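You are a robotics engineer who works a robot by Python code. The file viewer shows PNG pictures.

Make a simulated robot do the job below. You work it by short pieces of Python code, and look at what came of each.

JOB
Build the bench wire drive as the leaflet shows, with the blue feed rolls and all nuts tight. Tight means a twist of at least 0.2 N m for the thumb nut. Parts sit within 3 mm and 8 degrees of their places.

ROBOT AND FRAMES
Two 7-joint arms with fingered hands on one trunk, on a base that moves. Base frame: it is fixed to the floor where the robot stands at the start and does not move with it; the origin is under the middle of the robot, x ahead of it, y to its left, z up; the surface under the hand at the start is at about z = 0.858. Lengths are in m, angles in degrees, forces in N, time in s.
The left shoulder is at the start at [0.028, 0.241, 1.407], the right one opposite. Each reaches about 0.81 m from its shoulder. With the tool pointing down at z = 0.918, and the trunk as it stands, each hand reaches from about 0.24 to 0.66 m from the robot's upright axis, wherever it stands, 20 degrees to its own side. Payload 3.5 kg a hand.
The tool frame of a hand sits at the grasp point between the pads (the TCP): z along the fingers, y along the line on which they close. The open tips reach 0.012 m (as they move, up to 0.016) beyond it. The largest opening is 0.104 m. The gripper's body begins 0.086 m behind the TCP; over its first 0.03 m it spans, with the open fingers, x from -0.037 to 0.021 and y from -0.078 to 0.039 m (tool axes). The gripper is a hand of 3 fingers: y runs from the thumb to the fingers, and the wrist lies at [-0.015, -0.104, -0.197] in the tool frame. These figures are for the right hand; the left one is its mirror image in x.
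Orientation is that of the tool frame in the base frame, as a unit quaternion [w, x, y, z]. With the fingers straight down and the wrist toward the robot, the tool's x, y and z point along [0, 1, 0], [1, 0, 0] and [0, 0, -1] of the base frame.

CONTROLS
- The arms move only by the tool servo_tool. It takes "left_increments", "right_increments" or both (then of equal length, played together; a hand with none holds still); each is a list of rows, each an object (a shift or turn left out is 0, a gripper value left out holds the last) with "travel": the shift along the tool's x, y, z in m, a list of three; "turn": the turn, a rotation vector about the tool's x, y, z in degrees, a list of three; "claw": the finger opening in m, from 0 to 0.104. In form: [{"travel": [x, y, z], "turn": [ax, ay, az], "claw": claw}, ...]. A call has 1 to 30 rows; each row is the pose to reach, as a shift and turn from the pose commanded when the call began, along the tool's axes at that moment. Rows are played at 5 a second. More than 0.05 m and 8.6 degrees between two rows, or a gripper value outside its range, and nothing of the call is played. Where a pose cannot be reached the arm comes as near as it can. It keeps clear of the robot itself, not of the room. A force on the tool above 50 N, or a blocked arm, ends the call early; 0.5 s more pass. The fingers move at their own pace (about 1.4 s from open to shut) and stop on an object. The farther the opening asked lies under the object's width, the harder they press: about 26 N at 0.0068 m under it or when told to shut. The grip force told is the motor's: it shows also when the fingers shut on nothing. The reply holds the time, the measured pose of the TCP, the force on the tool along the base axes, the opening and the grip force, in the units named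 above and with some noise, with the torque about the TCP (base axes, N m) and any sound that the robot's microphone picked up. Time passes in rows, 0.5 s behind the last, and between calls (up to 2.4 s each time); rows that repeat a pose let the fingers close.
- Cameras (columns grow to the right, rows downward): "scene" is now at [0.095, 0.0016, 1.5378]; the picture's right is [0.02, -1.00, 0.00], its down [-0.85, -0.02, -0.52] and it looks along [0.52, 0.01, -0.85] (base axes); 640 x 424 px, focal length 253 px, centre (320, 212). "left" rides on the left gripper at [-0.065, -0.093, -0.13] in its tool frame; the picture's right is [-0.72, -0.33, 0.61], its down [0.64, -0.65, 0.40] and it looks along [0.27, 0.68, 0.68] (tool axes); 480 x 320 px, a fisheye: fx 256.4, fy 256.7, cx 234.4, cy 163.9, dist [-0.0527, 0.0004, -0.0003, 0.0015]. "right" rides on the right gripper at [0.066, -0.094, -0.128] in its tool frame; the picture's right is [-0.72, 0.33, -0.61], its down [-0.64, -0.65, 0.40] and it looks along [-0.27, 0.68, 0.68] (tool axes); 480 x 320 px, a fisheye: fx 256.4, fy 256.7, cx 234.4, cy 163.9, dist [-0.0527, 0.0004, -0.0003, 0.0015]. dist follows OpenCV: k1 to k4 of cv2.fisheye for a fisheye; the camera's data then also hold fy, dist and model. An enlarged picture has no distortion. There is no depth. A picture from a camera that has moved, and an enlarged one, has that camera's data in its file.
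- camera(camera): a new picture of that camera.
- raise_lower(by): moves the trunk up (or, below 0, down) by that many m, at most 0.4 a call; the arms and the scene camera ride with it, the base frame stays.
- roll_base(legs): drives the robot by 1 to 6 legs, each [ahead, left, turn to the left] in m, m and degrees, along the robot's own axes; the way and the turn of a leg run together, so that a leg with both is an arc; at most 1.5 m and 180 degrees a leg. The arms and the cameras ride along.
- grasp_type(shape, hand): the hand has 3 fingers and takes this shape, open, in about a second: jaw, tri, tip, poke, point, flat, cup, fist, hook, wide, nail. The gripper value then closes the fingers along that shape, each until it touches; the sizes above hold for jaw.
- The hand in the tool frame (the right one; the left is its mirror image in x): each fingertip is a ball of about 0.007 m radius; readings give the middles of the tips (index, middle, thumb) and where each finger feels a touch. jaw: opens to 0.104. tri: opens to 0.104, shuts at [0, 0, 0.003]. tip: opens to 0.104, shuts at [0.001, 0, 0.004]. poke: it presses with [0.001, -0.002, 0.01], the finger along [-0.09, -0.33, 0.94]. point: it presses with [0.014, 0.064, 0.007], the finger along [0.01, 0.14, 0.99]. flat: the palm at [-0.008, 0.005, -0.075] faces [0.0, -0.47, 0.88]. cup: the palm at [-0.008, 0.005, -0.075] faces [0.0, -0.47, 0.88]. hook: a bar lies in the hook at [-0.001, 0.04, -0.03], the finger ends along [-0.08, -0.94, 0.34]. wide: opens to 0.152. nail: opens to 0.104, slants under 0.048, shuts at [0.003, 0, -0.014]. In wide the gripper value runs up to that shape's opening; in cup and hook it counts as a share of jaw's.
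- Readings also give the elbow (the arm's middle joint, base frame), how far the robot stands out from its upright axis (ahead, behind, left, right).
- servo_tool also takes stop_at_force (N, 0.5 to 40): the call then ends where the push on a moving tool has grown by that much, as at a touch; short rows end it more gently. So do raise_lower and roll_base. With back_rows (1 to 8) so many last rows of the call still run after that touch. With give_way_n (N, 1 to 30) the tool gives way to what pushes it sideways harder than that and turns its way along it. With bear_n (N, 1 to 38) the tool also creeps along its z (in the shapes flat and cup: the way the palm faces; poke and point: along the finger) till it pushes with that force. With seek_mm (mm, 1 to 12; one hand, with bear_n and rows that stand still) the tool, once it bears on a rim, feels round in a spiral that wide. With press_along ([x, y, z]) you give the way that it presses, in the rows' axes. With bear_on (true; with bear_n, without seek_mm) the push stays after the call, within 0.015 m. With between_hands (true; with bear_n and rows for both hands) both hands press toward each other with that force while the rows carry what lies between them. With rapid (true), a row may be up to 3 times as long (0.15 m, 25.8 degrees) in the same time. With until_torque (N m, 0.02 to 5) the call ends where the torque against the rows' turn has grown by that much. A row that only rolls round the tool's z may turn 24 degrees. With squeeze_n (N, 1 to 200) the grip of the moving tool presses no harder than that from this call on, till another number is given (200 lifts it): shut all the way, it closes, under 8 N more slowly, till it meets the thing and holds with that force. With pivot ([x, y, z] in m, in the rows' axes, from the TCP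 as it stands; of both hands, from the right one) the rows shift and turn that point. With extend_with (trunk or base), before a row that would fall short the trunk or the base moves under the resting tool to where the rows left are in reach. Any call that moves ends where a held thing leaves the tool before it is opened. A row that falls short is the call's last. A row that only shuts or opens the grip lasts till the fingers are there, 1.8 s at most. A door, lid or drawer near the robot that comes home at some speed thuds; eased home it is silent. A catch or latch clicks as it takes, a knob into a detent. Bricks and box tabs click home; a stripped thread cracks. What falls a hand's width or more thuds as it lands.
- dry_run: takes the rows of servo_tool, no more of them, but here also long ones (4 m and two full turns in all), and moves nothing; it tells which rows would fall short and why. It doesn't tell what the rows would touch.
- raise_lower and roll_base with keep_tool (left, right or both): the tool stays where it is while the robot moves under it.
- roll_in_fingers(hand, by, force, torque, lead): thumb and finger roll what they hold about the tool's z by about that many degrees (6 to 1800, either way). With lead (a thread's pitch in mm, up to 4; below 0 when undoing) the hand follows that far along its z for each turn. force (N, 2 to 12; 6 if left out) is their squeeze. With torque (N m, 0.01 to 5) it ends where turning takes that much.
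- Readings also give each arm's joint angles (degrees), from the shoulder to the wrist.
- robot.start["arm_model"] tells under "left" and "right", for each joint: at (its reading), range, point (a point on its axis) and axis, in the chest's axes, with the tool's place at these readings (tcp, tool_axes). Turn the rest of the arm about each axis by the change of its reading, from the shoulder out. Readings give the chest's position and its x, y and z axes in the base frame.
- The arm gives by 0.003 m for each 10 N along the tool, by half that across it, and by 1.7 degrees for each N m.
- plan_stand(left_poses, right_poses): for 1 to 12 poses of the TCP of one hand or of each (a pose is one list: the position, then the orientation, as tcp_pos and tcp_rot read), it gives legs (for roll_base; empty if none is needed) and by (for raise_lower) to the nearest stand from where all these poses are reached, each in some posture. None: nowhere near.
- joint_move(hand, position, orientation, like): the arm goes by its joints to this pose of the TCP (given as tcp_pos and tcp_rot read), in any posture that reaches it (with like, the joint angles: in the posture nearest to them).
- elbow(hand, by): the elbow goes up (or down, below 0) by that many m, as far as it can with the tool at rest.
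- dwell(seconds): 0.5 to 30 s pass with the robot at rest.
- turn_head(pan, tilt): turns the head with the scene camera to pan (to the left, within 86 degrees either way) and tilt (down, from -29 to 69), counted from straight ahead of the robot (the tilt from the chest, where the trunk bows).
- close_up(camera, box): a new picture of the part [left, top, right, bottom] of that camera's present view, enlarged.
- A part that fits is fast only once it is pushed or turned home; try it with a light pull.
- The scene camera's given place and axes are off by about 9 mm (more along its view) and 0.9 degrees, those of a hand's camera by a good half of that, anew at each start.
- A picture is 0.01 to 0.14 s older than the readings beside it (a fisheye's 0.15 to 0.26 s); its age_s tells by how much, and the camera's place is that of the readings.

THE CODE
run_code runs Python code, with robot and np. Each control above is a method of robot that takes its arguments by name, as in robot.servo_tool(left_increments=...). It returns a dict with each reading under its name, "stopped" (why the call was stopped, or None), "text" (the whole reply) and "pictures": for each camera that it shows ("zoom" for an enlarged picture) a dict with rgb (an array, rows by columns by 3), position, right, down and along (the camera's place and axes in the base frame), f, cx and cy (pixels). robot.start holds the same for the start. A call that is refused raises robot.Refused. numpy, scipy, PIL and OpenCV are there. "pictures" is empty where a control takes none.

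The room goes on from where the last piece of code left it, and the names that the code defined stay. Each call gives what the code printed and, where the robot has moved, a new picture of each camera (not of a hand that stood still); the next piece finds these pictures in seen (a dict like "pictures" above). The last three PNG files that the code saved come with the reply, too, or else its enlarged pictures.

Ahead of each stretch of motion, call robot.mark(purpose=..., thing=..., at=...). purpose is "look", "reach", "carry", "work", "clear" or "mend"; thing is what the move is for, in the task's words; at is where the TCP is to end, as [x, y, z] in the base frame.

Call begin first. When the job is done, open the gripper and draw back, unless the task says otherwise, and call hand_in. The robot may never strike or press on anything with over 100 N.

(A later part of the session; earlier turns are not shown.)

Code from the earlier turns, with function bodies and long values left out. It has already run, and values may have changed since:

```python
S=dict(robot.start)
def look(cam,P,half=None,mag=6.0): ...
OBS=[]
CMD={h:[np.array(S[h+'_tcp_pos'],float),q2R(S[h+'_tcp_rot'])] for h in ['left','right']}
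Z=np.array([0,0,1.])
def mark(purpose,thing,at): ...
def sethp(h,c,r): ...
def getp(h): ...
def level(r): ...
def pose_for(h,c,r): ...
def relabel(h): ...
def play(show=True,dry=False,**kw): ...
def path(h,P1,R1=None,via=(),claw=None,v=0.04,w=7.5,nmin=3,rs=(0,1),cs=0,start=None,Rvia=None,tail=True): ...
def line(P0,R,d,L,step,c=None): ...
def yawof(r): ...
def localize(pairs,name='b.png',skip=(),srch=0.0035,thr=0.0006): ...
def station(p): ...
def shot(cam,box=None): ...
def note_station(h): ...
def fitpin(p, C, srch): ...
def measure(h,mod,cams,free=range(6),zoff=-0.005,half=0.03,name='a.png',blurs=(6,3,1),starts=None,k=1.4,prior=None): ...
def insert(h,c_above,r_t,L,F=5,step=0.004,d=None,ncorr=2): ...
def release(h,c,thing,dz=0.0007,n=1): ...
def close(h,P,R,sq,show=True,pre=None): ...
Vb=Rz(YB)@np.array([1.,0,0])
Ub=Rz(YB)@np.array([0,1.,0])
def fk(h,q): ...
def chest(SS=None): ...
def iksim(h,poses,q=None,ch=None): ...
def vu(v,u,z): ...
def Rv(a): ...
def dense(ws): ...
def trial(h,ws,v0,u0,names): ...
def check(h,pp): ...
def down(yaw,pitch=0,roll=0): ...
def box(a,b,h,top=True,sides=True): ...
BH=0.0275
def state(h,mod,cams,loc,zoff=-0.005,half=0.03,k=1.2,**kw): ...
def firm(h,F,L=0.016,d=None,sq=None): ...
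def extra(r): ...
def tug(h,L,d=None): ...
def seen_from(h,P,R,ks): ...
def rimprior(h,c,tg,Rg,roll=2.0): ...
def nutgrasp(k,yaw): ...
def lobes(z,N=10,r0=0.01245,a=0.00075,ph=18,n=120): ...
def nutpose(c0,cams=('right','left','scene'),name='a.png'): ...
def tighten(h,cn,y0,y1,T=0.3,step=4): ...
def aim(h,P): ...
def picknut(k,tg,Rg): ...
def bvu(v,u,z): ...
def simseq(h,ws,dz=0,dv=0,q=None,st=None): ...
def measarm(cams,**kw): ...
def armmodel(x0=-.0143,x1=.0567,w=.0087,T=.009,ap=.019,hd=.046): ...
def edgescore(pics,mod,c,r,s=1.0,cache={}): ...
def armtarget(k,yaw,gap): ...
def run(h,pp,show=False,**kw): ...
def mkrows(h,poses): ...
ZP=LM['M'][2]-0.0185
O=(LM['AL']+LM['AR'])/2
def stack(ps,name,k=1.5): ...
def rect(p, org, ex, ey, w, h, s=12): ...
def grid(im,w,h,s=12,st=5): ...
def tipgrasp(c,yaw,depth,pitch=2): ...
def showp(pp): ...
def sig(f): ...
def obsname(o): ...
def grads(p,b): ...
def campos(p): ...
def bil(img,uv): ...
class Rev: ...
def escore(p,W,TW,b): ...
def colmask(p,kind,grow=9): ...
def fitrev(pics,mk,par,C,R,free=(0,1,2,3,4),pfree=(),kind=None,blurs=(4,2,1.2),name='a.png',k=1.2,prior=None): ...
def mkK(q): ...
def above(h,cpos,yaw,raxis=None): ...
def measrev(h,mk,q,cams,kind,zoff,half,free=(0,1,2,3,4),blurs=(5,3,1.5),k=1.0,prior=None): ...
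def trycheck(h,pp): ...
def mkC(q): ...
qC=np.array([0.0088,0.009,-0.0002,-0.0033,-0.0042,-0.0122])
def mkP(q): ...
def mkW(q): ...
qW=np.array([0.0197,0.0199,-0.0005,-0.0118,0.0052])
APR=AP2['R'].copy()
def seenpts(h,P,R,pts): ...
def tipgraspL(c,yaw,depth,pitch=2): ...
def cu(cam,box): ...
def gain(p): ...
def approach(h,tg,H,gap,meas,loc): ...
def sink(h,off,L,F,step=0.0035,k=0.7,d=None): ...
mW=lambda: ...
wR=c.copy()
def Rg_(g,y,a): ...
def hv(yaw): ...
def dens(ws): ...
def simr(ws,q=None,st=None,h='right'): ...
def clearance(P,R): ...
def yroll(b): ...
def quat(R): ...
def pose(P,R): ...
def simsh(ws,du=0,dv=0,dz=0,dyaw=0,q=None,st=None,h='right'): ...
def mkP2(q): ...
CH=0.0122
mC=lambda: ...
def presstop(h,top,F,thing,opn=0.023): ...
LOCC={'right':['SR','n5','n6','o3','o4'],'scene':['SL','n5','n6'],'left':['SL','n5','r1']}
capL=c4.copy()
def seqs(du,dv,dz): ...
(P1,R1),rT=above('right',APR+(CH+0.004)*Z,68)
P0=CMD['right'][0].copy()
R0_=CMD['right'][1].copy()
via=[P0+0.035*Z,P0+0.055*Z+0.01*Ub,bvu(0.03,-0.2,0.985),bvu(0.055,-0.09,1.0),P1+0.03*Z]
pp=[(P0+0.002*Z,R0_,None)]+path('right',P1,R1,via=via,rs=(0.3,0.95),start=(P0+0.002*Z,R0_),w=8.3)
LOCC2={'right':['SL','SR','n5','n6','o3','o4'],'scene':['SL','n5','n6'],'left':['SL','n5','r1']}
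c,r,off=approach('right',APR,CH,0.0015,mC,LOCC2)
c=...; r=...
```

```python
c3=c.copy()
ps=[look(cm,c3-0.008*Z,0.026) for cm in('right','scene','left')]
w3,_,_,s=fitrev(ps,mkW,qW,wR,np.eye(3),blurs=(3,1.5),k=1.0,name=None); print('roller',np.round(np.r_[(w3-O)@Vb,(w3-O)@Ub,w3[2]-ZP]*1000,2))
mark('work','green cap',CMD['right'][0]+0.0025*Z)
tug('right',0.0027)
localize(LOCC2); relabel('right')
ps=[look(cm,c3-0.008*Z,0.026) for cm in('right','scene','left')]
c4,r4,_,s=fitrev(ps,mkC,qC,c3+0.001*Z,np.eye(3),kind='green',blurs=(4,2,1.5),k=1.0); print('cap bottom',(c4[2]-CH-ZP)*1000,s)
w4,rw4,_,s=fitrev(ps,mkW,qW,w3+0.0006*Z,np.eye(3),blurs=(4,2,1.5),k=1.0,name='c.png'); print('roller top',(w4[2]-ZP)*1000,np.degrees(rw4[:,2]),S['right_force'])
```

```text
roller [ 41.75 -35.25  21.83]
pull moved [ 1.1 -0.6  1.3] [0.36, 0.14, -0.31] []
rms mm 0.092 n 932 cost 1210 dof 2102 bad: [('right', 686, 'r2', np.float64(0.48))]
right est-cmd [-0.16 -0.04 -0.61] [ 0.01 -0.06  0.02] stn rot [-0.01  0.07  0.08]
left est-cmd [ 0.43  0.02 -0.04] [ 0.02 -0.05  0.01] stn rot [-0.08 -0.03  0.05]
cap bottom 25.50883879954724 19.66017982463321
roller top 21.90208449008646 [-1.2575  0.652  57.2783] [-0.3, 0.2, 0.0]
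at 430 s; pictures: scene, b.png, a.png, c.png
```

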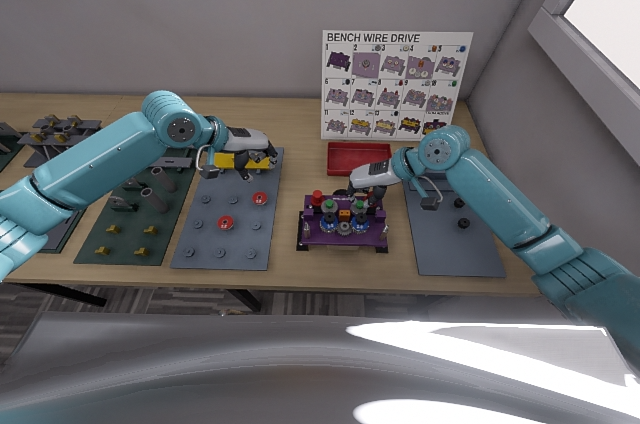

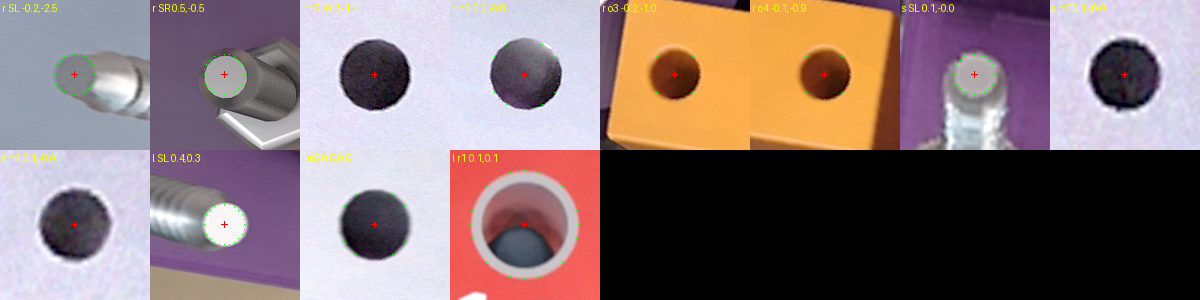

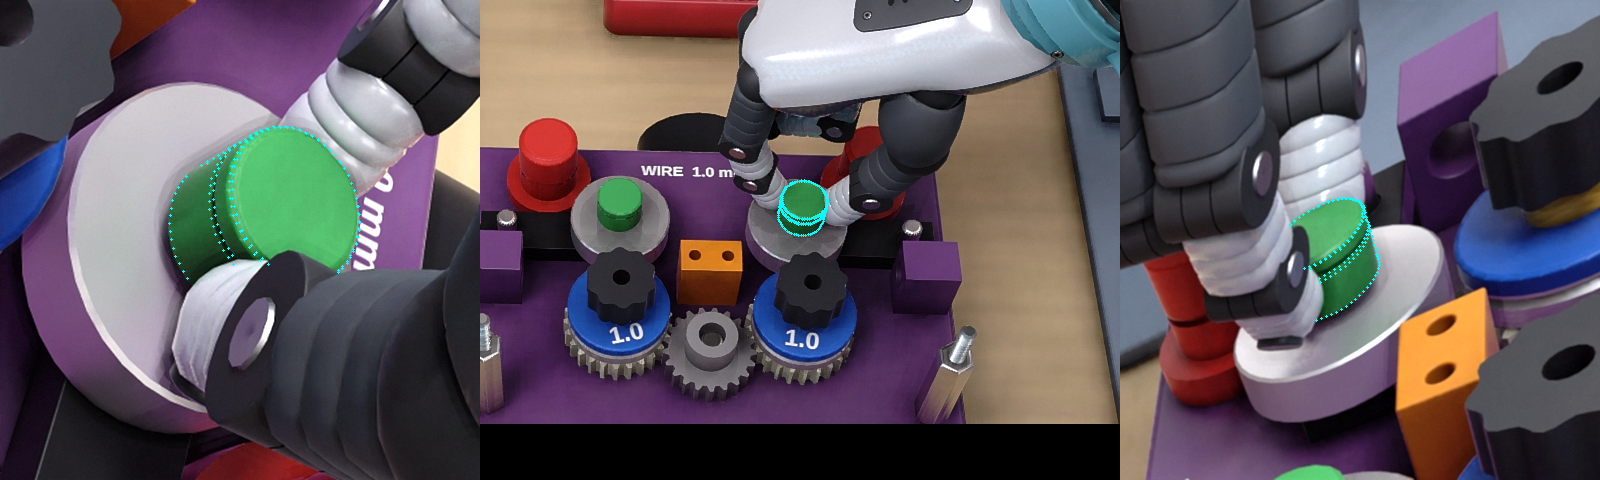

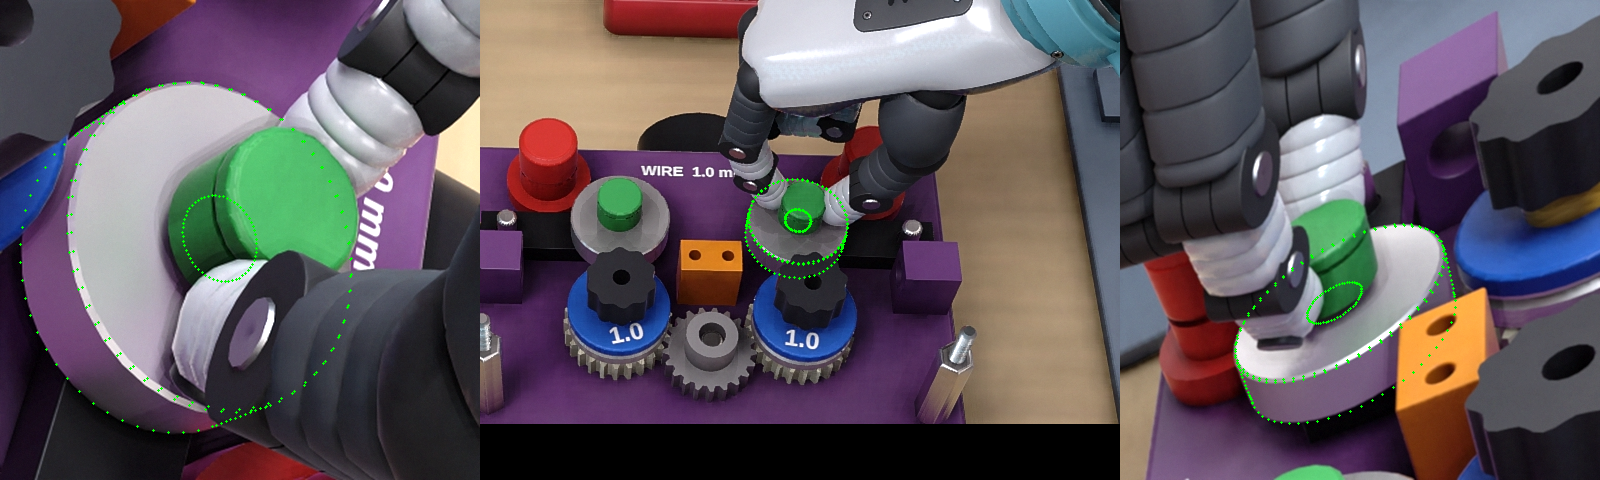

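```python
import linecache,re
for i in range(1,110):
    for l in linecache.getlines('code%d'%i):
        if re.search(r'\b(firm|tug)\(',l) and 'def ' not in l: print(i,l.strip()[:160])
P0,Rs=CMD['right'][0].copy(),CMD['right'][1].copy()
ct=np.r_[(c4[:2]+c3[:2])/2,ZP+0.0238+CH]
Pg=ct-0.0033*Z-Rs@np.array([0.0005,-0.0003,0.0035])
print((Pg-P0)*1000)
mark('mend','green cap',Pg)
Pd=P0-0.0021*Z
play(right=[(Pd,Rs,None),(Pd,Rs,0.025),((Pd+Pg)/2,Rs,None),(Pg,Rs,None),(Pg,Rs,None)],show=False); print(S['stopped'],S['right_opening'],S['right_force'],S.get('right_touch'))
localize(LOCC2); relabel('right')
ps=[look(cm,ct-0.008*Z,0.018) for cm in('right','scene','left')]
c5,r5,_,s=fitrev(ps,mkC,qC,ct,np.eye(3),kind='green',blurs=(4,2,1.5),k=1.0); print('cap bottom',(c5[2]-CH-ZP)*1000,s,(c5-APR)*1000)
Pg=c5-0.0033*Z-Rs@np.array([0.0005,-0.0003,0.0035]); print((Pg-CMD['right'][0])*1000)
```

```text
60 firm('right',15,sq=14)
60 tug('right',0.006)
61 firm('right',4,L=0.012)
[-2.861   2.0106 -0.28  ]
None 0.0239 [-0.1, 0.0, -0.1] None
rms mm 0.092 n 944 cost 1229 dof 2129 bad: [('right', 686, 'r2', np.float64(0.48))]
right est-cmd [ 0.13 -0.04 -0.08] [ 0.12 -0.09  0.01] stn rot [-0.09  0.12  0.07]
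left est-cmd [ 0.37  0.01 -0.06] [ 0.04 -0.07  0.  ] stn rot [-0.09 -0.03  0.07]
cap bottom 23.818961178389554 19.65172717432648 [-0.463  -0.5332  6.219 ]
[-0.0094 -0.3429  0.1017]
at 432 s; pictures: scene, right, b.png, a.png
```

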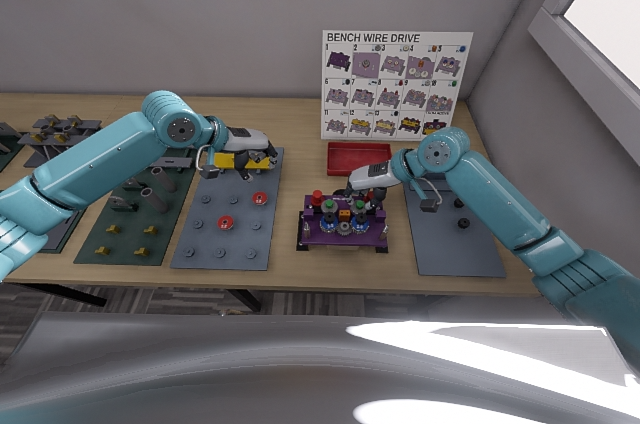

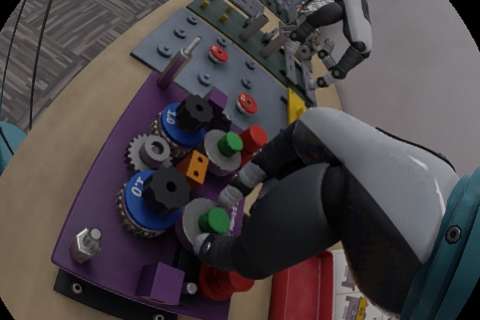

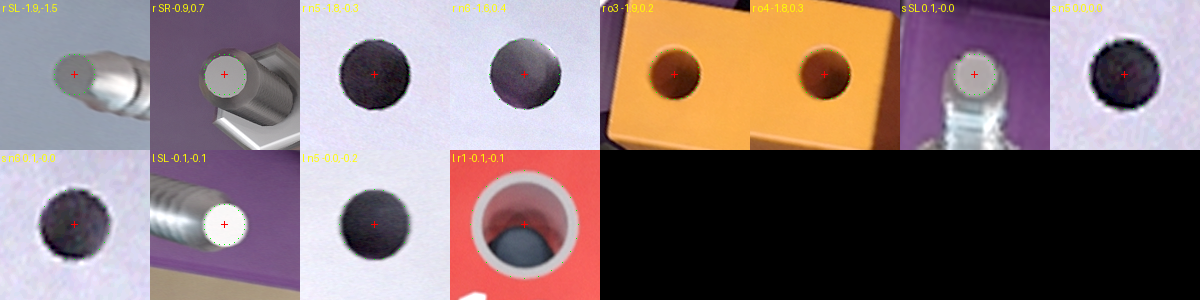

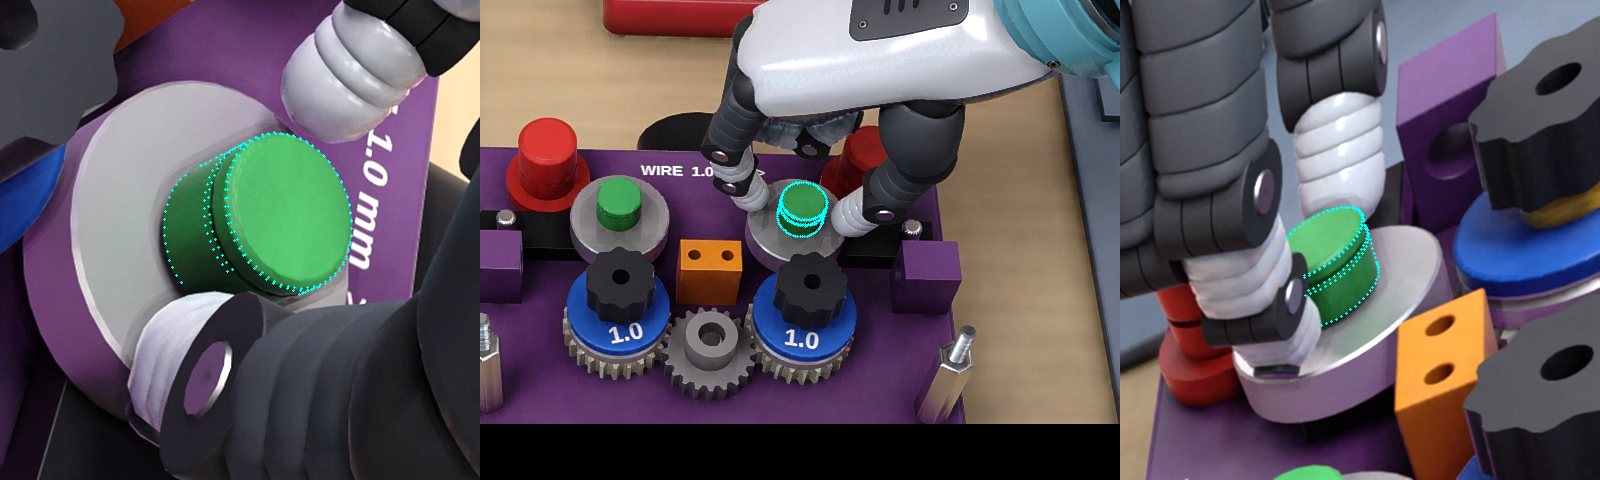

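```python
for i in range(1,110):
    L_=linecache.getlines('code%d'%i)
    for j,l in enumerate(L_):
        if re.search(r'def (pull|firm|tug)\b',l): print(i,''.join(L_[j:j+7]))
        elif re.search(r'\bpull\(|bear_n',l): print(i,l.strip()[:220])
mark('work','green cap',Pg)
close('right',Pg,Rs,24)
P0=CMD['right'][0].copy()
play(right=[(P0+0.0025*Z,Rs,None),(P0+0.006*Z,Rs,None),(P0+0.0085*Z,Rs,None),(P0+0.0085*Z,Rs,None)],show=False)
localize(LOCC2); relabel('right'); sethp('right',c5+(CMD['right'][0]-P0),np.eye(3))
c,r,ps=mC(); off=c-CH*r[:,2]-APR
print('bottom off',np.round(off*1000,2),S['right_force'],S['right_finger_force'])
```

```text
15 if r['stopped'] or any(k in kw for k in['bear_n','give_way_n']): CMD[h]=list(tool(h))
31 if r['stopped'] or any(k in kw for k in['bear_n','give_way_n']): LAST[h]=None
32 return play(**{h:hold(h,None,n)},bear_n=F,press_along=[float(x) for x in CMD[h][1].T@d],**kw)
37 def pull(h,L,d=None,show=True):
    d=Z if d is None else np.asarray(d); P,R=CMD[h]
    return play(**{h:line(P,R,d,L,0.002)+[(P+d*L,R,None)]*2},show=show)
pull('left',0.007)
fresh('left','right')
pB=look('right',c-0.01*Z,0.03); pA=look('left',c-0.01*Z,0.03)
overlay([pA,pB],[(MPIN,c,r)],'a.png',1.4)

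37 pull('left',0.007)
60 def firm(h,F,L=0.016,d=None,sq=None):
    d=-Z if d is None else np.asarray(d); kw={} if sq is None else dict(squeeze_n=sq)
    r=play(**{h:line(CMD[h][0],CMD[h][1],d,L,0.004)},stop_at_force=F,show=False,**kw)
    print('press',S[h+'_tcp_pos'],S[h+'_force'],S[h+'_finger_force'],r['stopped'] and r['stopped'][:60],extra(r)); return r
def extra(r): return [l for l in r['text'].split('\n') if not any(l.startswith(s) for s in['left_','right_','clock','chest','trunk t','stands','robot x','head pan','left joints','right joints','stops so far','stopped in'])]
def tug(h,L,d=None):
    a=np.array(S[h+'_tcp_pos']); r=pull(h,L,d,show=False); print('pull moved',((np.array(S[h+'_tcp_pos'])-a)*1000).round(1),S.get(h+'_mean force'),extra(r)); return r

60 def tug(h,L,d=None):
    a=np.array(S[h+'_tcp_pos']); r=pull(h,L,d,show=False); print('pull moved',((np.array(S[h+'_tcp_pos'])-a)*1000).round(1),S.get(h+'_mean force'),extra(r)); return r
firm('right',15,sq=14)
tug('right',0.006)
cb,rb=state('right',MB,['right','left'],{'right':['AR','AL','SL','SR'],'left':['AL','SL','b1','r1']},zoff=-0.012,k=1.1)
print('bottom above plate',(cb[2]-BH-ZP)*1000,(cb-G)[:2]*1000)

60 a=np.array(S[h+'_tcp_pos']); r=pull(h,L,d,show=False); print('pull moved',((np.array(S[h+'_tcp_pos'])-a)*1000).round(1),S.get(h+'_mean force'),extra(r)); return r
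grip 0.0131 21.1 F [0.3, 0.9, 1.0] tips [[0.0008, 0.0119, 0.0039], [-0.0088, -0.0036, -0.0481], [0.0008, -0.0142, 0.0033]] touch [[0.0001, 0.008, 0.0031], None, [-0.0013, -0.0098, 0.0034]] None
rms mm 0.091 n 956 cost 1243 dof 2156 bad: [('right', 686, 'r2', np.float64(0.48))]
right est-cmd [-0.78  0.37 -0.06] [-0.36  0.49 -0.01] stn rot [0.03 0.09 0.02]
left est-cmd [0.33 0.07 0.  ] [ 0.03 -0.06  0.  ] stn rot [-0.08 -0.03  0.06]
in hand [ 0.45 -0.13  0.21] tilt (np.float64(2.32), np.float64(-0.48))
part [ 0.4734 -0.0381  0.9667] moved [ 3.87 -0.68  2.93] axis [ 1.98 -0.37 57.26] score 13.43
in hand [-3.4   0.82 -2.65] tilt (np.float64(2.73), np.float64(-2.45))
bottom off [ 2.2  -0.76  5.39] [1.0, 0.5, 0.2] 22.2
at 434 s; pictures: scene, right, b.png, a.png
```

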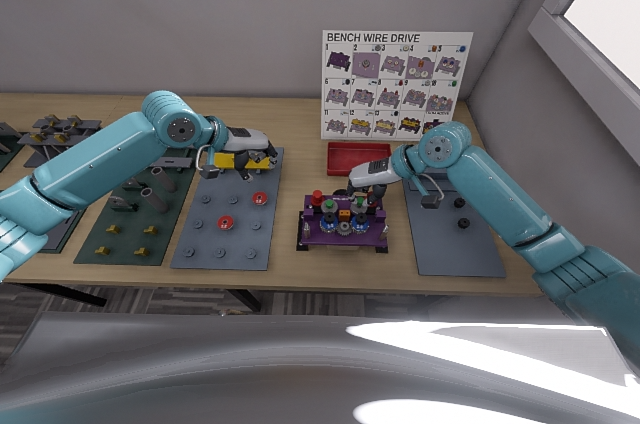

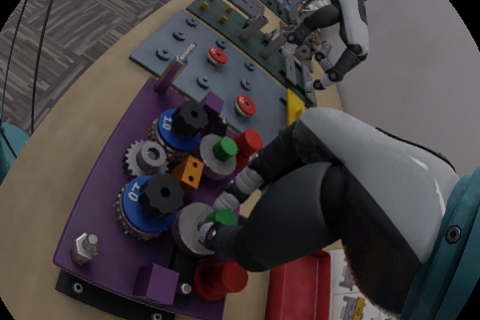

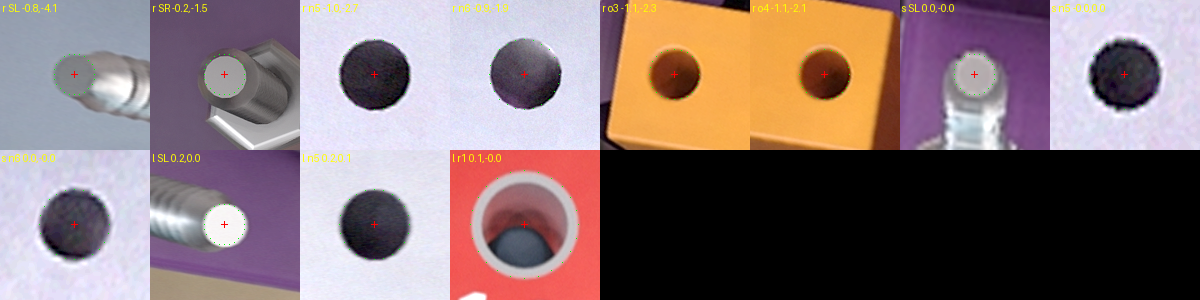

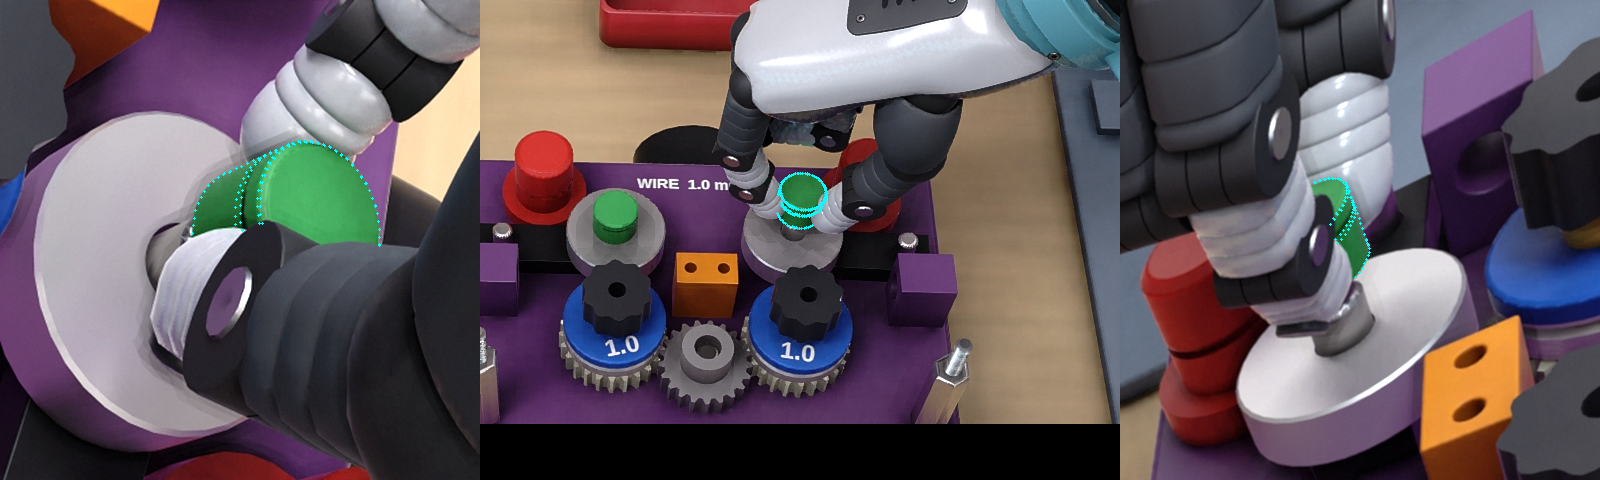

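```python
P1,R1=pose_for('right',APR+np.array([-0.0003,-0.0003,0])+(CH+0.002)*Z,level(r))
mark('mend','green cap',P1)
run('right',path('right',P1,R1,v=0.004,w=2,nmin=3),squeeze_n=10)
localize(LOCC2); relabel('right')
c,r,ps=mC(); off=c-CH*r[:,2]-(APR+np.array([-0.0003,-0.0003,0]))
print('bottom off',np.round(off*1000,2),S['right_force'],S['right_finger_force'],S['right_fingertips'],S.get('right_touch'))
```

```text
check right: elbow u -0.244 z 1.102 ik err 0.1 end q [ 32.  29. -40. 102.  62. -71. -36.] margin [ 98.  52. 107.  42. 100.  43. 136.]
right 3 rows t 435.4 [0.4674, -0.036, 0.9603] F [1.2, 0.2, 0.3] open 0.0118 9.5 []
rms mm 0.091 n 968 cost 1261 dof 2186 bad: [('right', 686, 'r2', np.float64(0.48))]
right est-cmd [ 0.37  0.11 -0.62] [ 0.06 -0.04 -0.01] stn rot [0.01 0.01 0.07]
left est-cmd [ 0.35  0.03 -0.08] [ 0.02 -0.06  0.  ] stn rot [-0.08 -0.03  0.06]
part [ 0.4708 -0.0374  0.9624] moved [ 0.03  0.08 -0.26] axis [ 2.09  4.08 57.11] score 14.31
in hand [-3.39  0.9  -2.39] tilt (np.float64(7.38), np.float64(-2.86))
bottom off [-0.04 -0.68  1.17] [1.2, 0.2, 0.3] 9.5 [[0.0007, 0.0121, 0.0038], [-0.0083, -0.0021, -0.0589], [0.0005, -0.013, 0.0029]] [[-0.002, 0.009, 0.0027], None, [-0.0005, -0.0078, 0.0023]]
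at 435 s; pictures: scene, right, b.png, a.png
```

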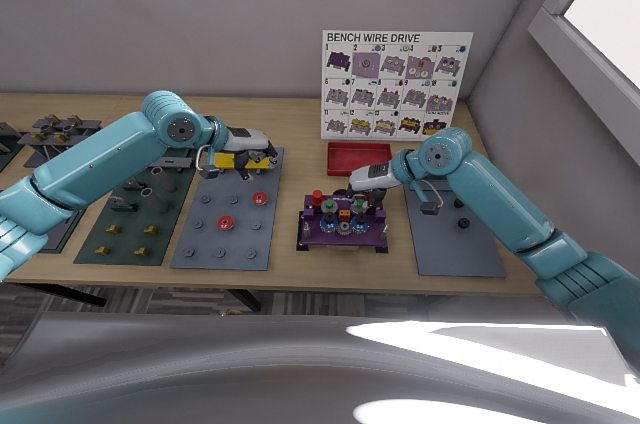

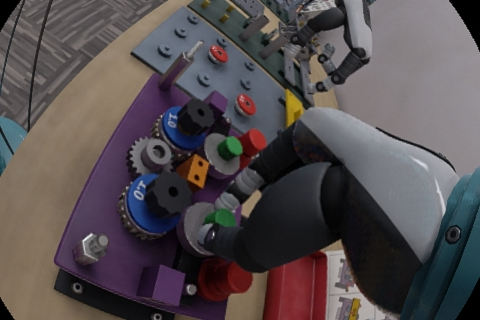

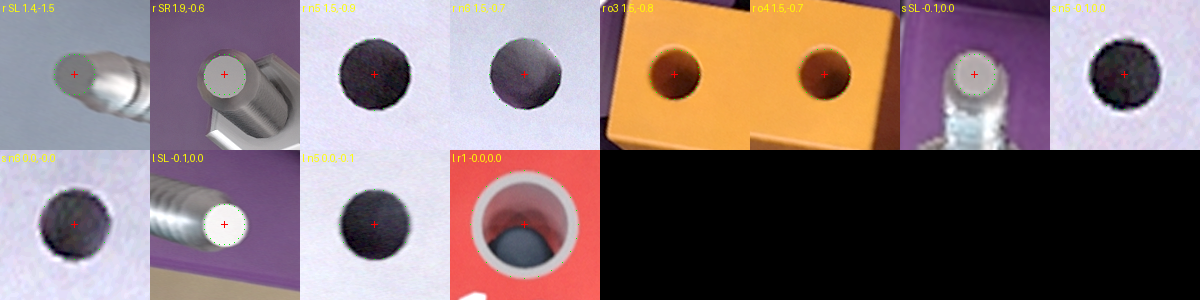

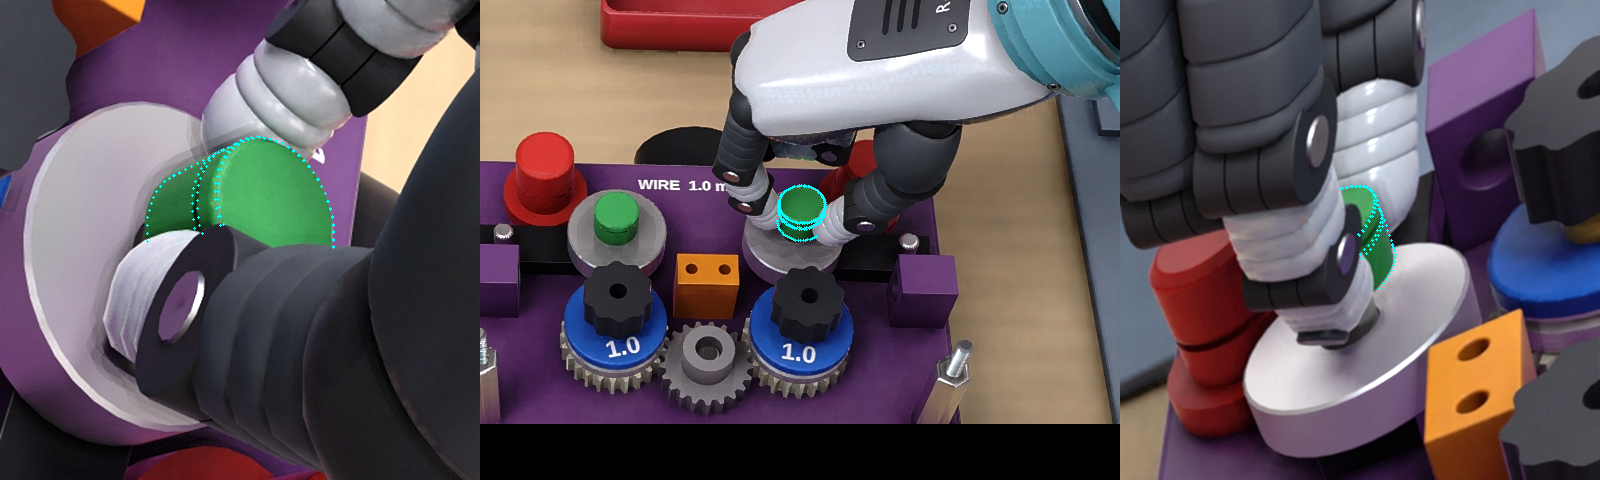

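```python
mark('mend','green cap',CMD['right'][0]-0.006*Z)
sink('right',np.array([0,0,0.0]),0.0072,3,step=0.0024)
localize(LOCC2); relabel('right')
c,r,ps=mC(); print('off',np.round((c-APR)*1000,2),'bottom above plate',(c[2]-CH-ZP)*1000,S.get('right_touch'),S['right_force'])
```

```text
stopped in row 3 (right hand): the force on the tool changed by as much as was asked; the commanded pose now lies on the row's line, as far along as the tool got [] [0.0, -0.2, -0.3]
rms mm 0.091 n 980 cost 1273 dof 2213 bad: [('right', 686, 'r2', np.float64(0.48))]
right est-cmd [ 0.27  0.18 -1.49] [0.04 0.05 0.07] stn rot [-0.08 -0.02  0.06]
left est-cmd [ 0.44 -0.01 -0.16] [ 0.04 -0.06 -0.  ] stn rot [-0.09 -0.03  0.07]
part [ 0.471  -0.0377  0.9564] moved [-0.25 -0.07 -0.2 ] axis [-0.37  1.11 57.28] score 14.64
in hand [-3.18  0.73 -2.21] tilt (np.float64(3.64), np.float64(-1.79))
off [ 0.21 -0.43  7.31] bottom above plate 24.913492322711896 [[-0.0012, 0.0085, 0.0031], None, [-0.0007, -0.0074, 0.0018]] [0.0, -0.2, -0.3]
at 437 s; pictures: scene, right, b.png, a.png
```

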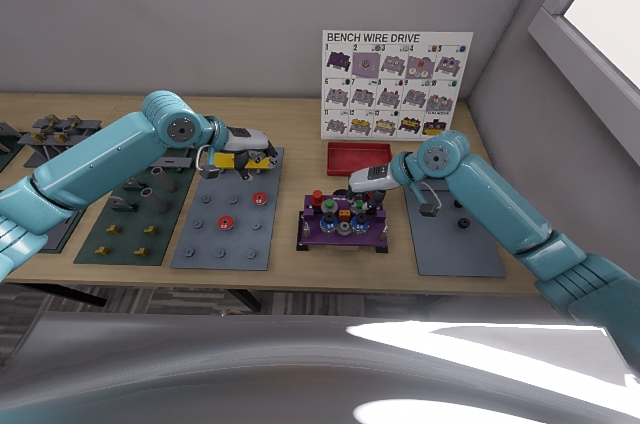

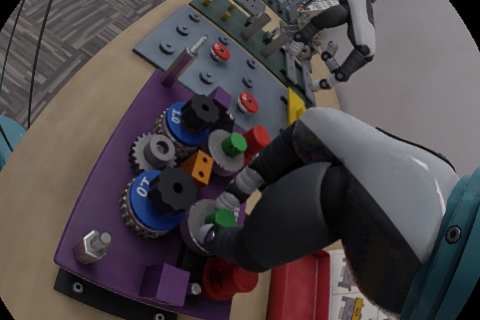

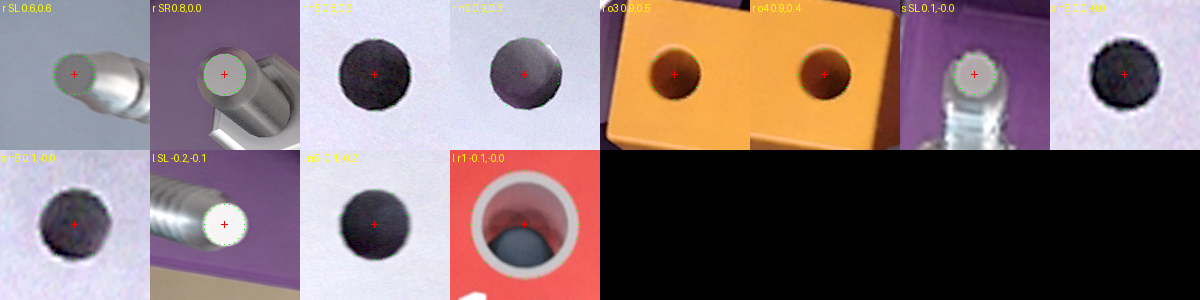

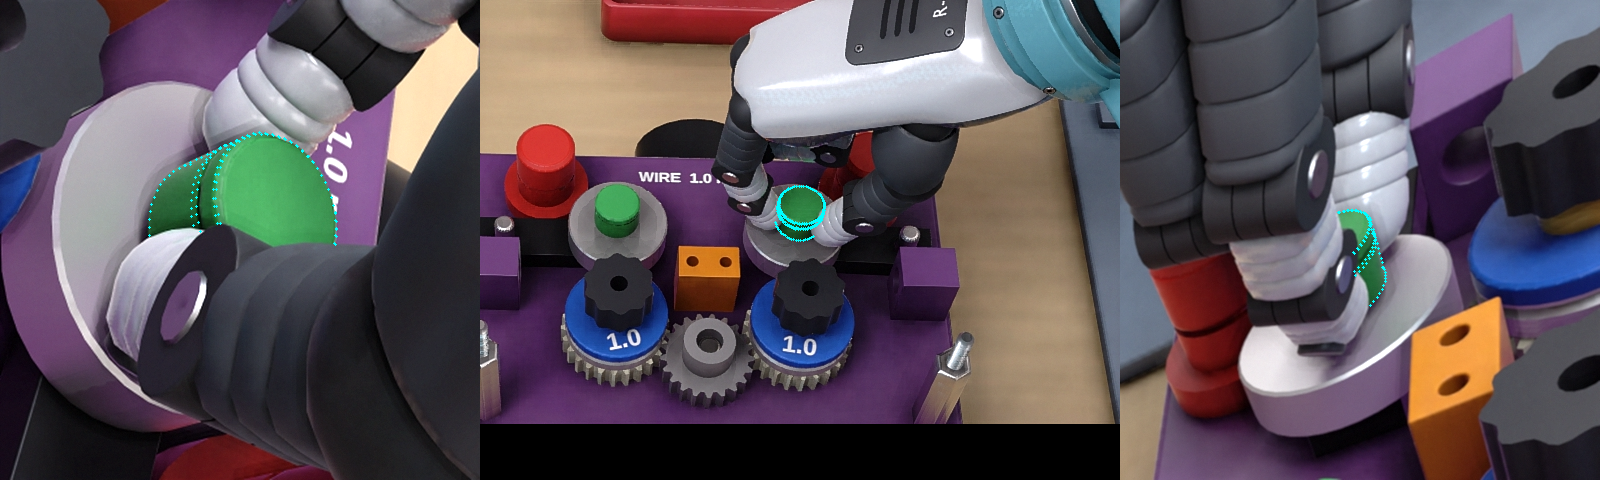

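```python
ct=np.r_[c[:2],ZP+0.0238+CH]
Pt=presstop('right',ct+0.0008*Z,24,'green cap')
localize(LOCC2); relabel('right')
ps=[look(cm,ct-0.003*Z,0.018) for cm in('right','scene','left')]
c2,r2,_,s=fitrev(ps,mkC,qC,ct,np.eye(3),kind='green',blurs=(3,1.5),k=1.0); print((c2[2]-CH-ZP)*1000,s)
Rs=CMD['right'][1].copy();Pt=c2+0.002*Z-Rs@np.array([0.0008,-0.0003,0.011]);print((Pt-CMD['right'][0])*1000)
play(right=line(Pt,Rs,-Z,0.02,0.0025),stop_at_force=26,show=False)
print(S['stopped'],extra(S),S['right_force'],S['right_fingertips'])
localize(LOCC2); relabel('right')
ps=[look(cm,ct-0.003*Z,0.018) for cm in('right','scene','left')]
c2,r2,_,s=fitrev(ps,mkC,qC,c2,np.eye(3),kind='green',blurs=(3,1.5),k=1.0); print((c2[2]-CH-ZP)*1000,s)
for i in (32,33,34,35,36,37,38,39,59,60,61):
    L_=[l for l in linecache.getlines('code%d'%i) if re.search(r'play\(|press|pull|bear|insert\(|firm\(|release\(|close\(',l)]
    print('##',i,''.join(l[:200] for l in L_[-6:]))
```

```text
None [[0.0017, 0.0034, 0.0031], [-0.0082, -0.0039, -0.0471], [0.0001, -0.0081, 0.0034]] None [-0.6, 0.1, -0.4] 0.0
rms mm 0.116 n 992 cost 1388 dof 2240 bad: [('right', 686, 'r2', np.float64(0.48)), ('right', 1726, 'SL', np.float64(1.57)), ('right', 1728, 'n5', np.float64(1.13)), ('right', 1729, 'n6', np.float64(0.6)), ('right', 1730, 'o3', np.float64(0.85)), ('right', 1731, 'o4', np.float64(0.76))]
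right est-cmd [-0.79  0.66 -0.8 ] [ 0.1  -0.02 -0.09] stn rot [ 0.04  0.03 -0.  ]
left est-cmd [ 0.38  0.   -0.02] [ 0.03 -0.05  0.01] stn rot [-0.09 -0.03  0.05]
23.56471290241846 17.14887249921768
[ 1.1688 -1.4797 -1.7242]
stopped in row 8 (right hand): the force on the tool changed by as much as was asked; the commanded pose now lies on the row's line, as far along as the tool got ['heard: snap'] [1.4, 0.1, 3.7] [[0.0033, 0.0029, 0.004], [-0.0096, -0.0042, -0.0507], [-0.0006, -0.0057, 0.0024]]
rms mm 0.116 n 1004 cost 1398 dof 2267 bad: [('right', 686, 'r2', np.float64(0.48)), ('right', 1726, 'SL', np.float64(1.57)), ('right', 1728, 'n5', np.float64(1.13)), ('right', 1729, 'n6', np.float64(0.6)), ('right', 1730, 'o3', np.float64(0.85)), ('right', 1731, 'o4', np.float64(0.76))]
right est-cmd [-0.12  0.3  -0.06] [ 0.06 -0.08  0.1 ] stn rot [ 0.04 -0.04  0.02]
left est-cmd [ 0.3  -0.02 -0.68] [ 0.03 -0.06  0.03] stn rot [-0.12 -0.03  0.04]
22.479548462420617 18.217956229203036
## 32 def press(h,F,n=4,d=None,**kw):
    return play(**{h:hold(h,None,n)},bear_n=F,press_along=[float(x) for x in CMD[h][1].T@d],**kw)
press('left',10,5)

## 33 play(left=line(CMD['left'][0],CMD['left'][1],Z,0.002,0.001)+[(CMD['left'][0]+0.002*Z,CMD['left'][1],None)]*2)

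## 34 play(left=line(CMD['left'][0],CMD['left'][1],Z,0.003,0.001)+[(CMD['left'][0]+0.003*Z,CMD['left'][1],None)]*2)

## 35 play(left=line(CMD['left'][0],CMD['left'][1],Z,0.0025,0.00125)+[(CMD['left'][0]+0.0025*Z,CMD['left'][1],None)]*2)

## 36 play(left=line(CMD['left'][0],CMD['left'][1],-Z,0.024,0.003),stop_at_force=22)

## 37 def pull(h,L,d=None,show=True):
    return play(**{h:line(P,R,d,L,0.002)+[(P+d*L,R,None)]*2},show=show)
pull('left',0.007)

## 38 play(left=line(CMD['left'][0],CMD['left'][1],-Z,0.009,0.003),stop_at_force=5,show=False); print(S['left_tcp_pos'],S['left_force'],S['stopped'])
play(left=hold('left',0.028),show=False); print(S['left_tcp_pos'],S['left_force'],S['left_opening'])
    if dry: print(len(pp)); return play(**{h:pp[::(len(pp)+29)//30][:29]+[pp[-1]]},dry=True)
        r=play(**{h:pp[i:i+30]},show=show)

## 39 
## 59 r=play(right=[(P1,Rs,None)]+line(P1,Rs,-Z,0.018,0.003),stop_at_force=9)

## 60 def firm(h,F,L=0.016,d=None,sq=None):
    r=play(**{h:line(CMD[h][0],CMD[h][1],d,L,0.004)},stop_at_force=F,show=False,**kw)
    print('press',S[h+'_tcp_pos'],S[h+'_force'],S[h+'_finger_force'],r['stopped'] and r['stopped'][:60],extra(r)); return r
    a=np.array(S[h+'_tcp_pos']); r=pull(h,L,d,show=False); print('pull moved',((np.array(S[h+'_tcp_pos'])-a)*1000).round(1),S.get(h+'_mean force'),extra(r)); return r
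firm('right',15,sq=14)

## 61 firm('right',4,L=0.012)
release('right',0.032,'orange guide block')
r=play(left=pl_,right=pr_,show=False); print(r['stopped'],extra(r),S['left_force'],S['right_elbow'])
at 443 s; pictures: scene, right, b.png, a.png
```

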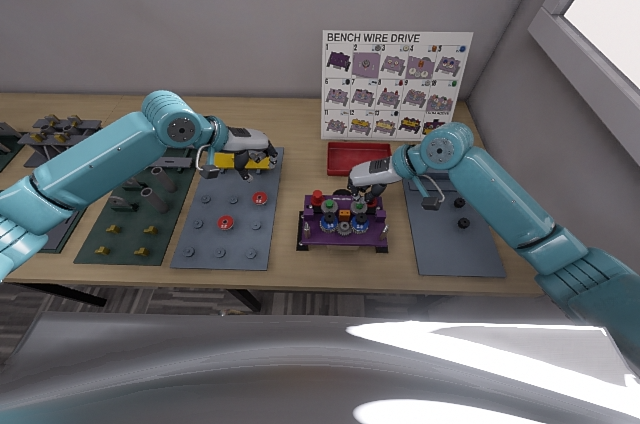

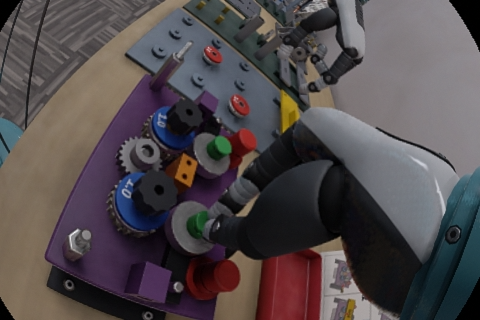

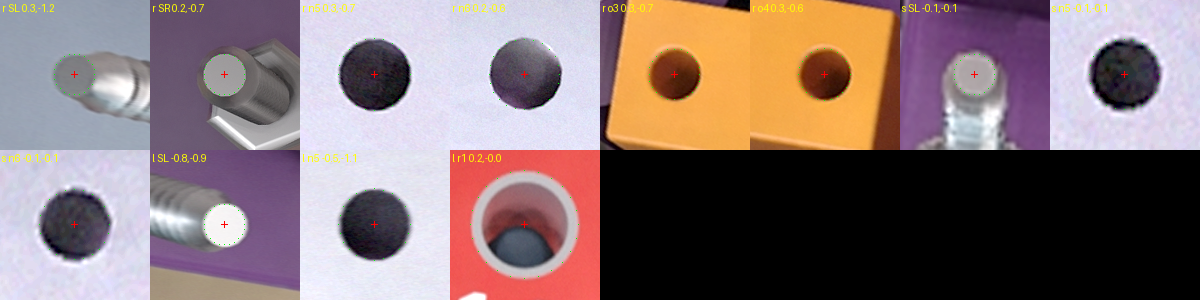

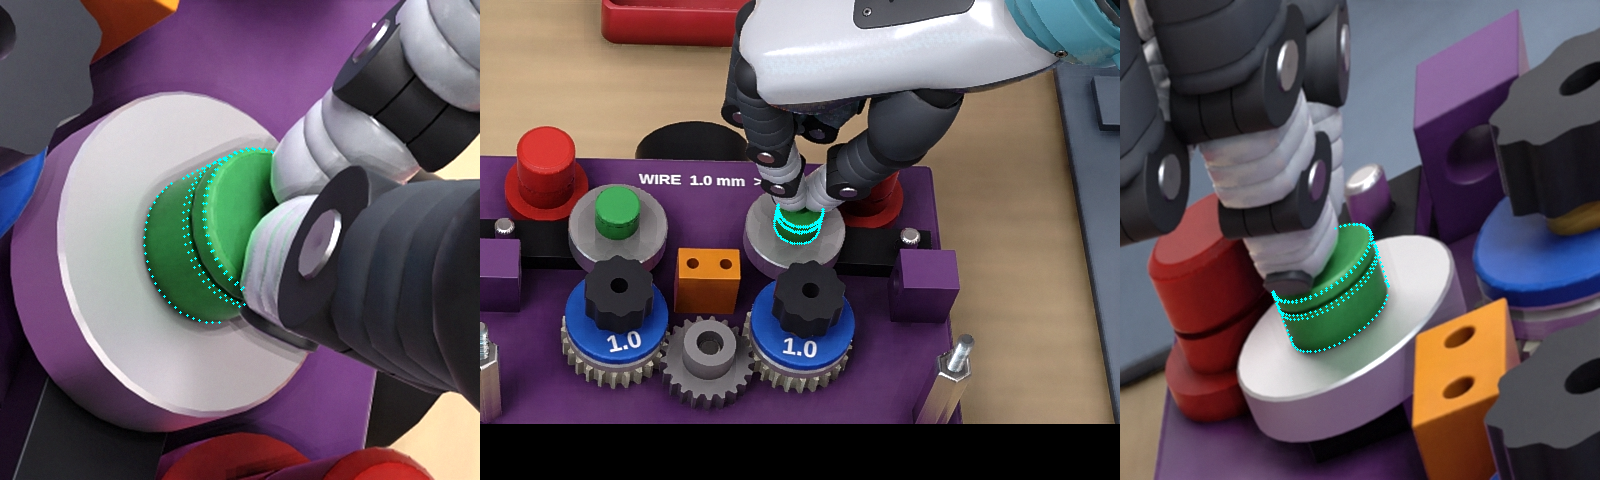

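```python
OBS[:]=[o for o in OBS if not (o['p']['cam']=='right' and 1725<=o['p']['id']<=1731)]
capR=c2.copy()
P0,Rs=CMD['right'][0].copy(),CMD['right'][1].copy()
R1=down(74,2)
tipm=np.array([0.0012,-0.0012,0.011])
Pt=capL+0.003*Z-R1@tipm
pp=path('right',Pt,R1,via=[P0+0.012*Z,Pt+0.010*Z],v=0.018,nmin=7)
showp(pp); print(min(clearance(P,R)[0] for P,R,_ in pp))
mark('mend','green cap',Pt-0.004*Z)
run('right',pp)
localize(LOCC); relabel('right')
ps=[look(cm,capL-0.003*Z,0.018) for cm in('right','scene','left')]
c2,r2,_,s=fitrev(ps,mkC,qC,capL,np.eye(3),kind='green',blurs=(3,1.5),k=1.0); print((c2[2]-CH-ZP)*1000,np.degrees(r2[:,2]),s)
tp=np.array(S['right_fingertips']);print(tp, BH)
tipm=np.r_[(tp[0,:2]+tp[2,:2])/2,0.011]
Pt=c2+0.001*Z-CMD['right'][1]@tipm;print((Pt-CMD['right'][0])*1000)
```

```text
[ 45. -31. 971.] 68.4 None
[ 45. -15. 975.] 69.6 None
[ 44.   2. 976.] 70.8 None
[ 43.  20. 976.] 72.0 None
[ 43.  33. 973.] 73.2 None
[ 43.  37. 970.] 74.0 None
[ 43.  37. 969.] 74.0 None
(np.float64(0.010209816114241734), 'kL')
  check right: elbow u -0.240 z 1.105 ik err 0.1 end q [ 40.  18. -46.  93.  62. -75. -36.] margin [100.  41. 101.  43. 100.  40. 136.]
right 7 rows t 444.9 [0.4824, 0.0318, 0.9685] F [0.0, -0.3, 0.1] open 0.0 7.6 []
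rms mm 0.120 n 1008 cost 1416 dof 2278 bad: [('right', 686, 'r2', np.float64(0.48)), ('right', 1763, 'n6', np.float64(0.49)), ('left', 1769, 'SL', np.float64(1.26)), ('left', 1770, 'n5', np.float64(1.28)), ('left', 1771, 'r1', np.float64(1.55))]
right est-cmd [-1.55 -2.08 -2.26] [-0.32  0.33 -0.1 ] stn rot [ 0.    0.05 -0.01]
left est-cmd [ 0.67 -0.11 -0.91] [ 0.04 -0.05  0.03] stn rot [-0.12 -0.03  0.04]
25.488337014820893 [-1.1267 -1.1077 57.274 ] 14.354079019526653
[[ 0.0025  0.0022  0.0029]
 [-0.0088 -0.0043 -0.0483]
 [-0.0018 -0.0094  0.0043]] 0.0275
[0.7663 4.7626 1.9732]
at 445 s; pictures: scene, right, b.png, a.png
```

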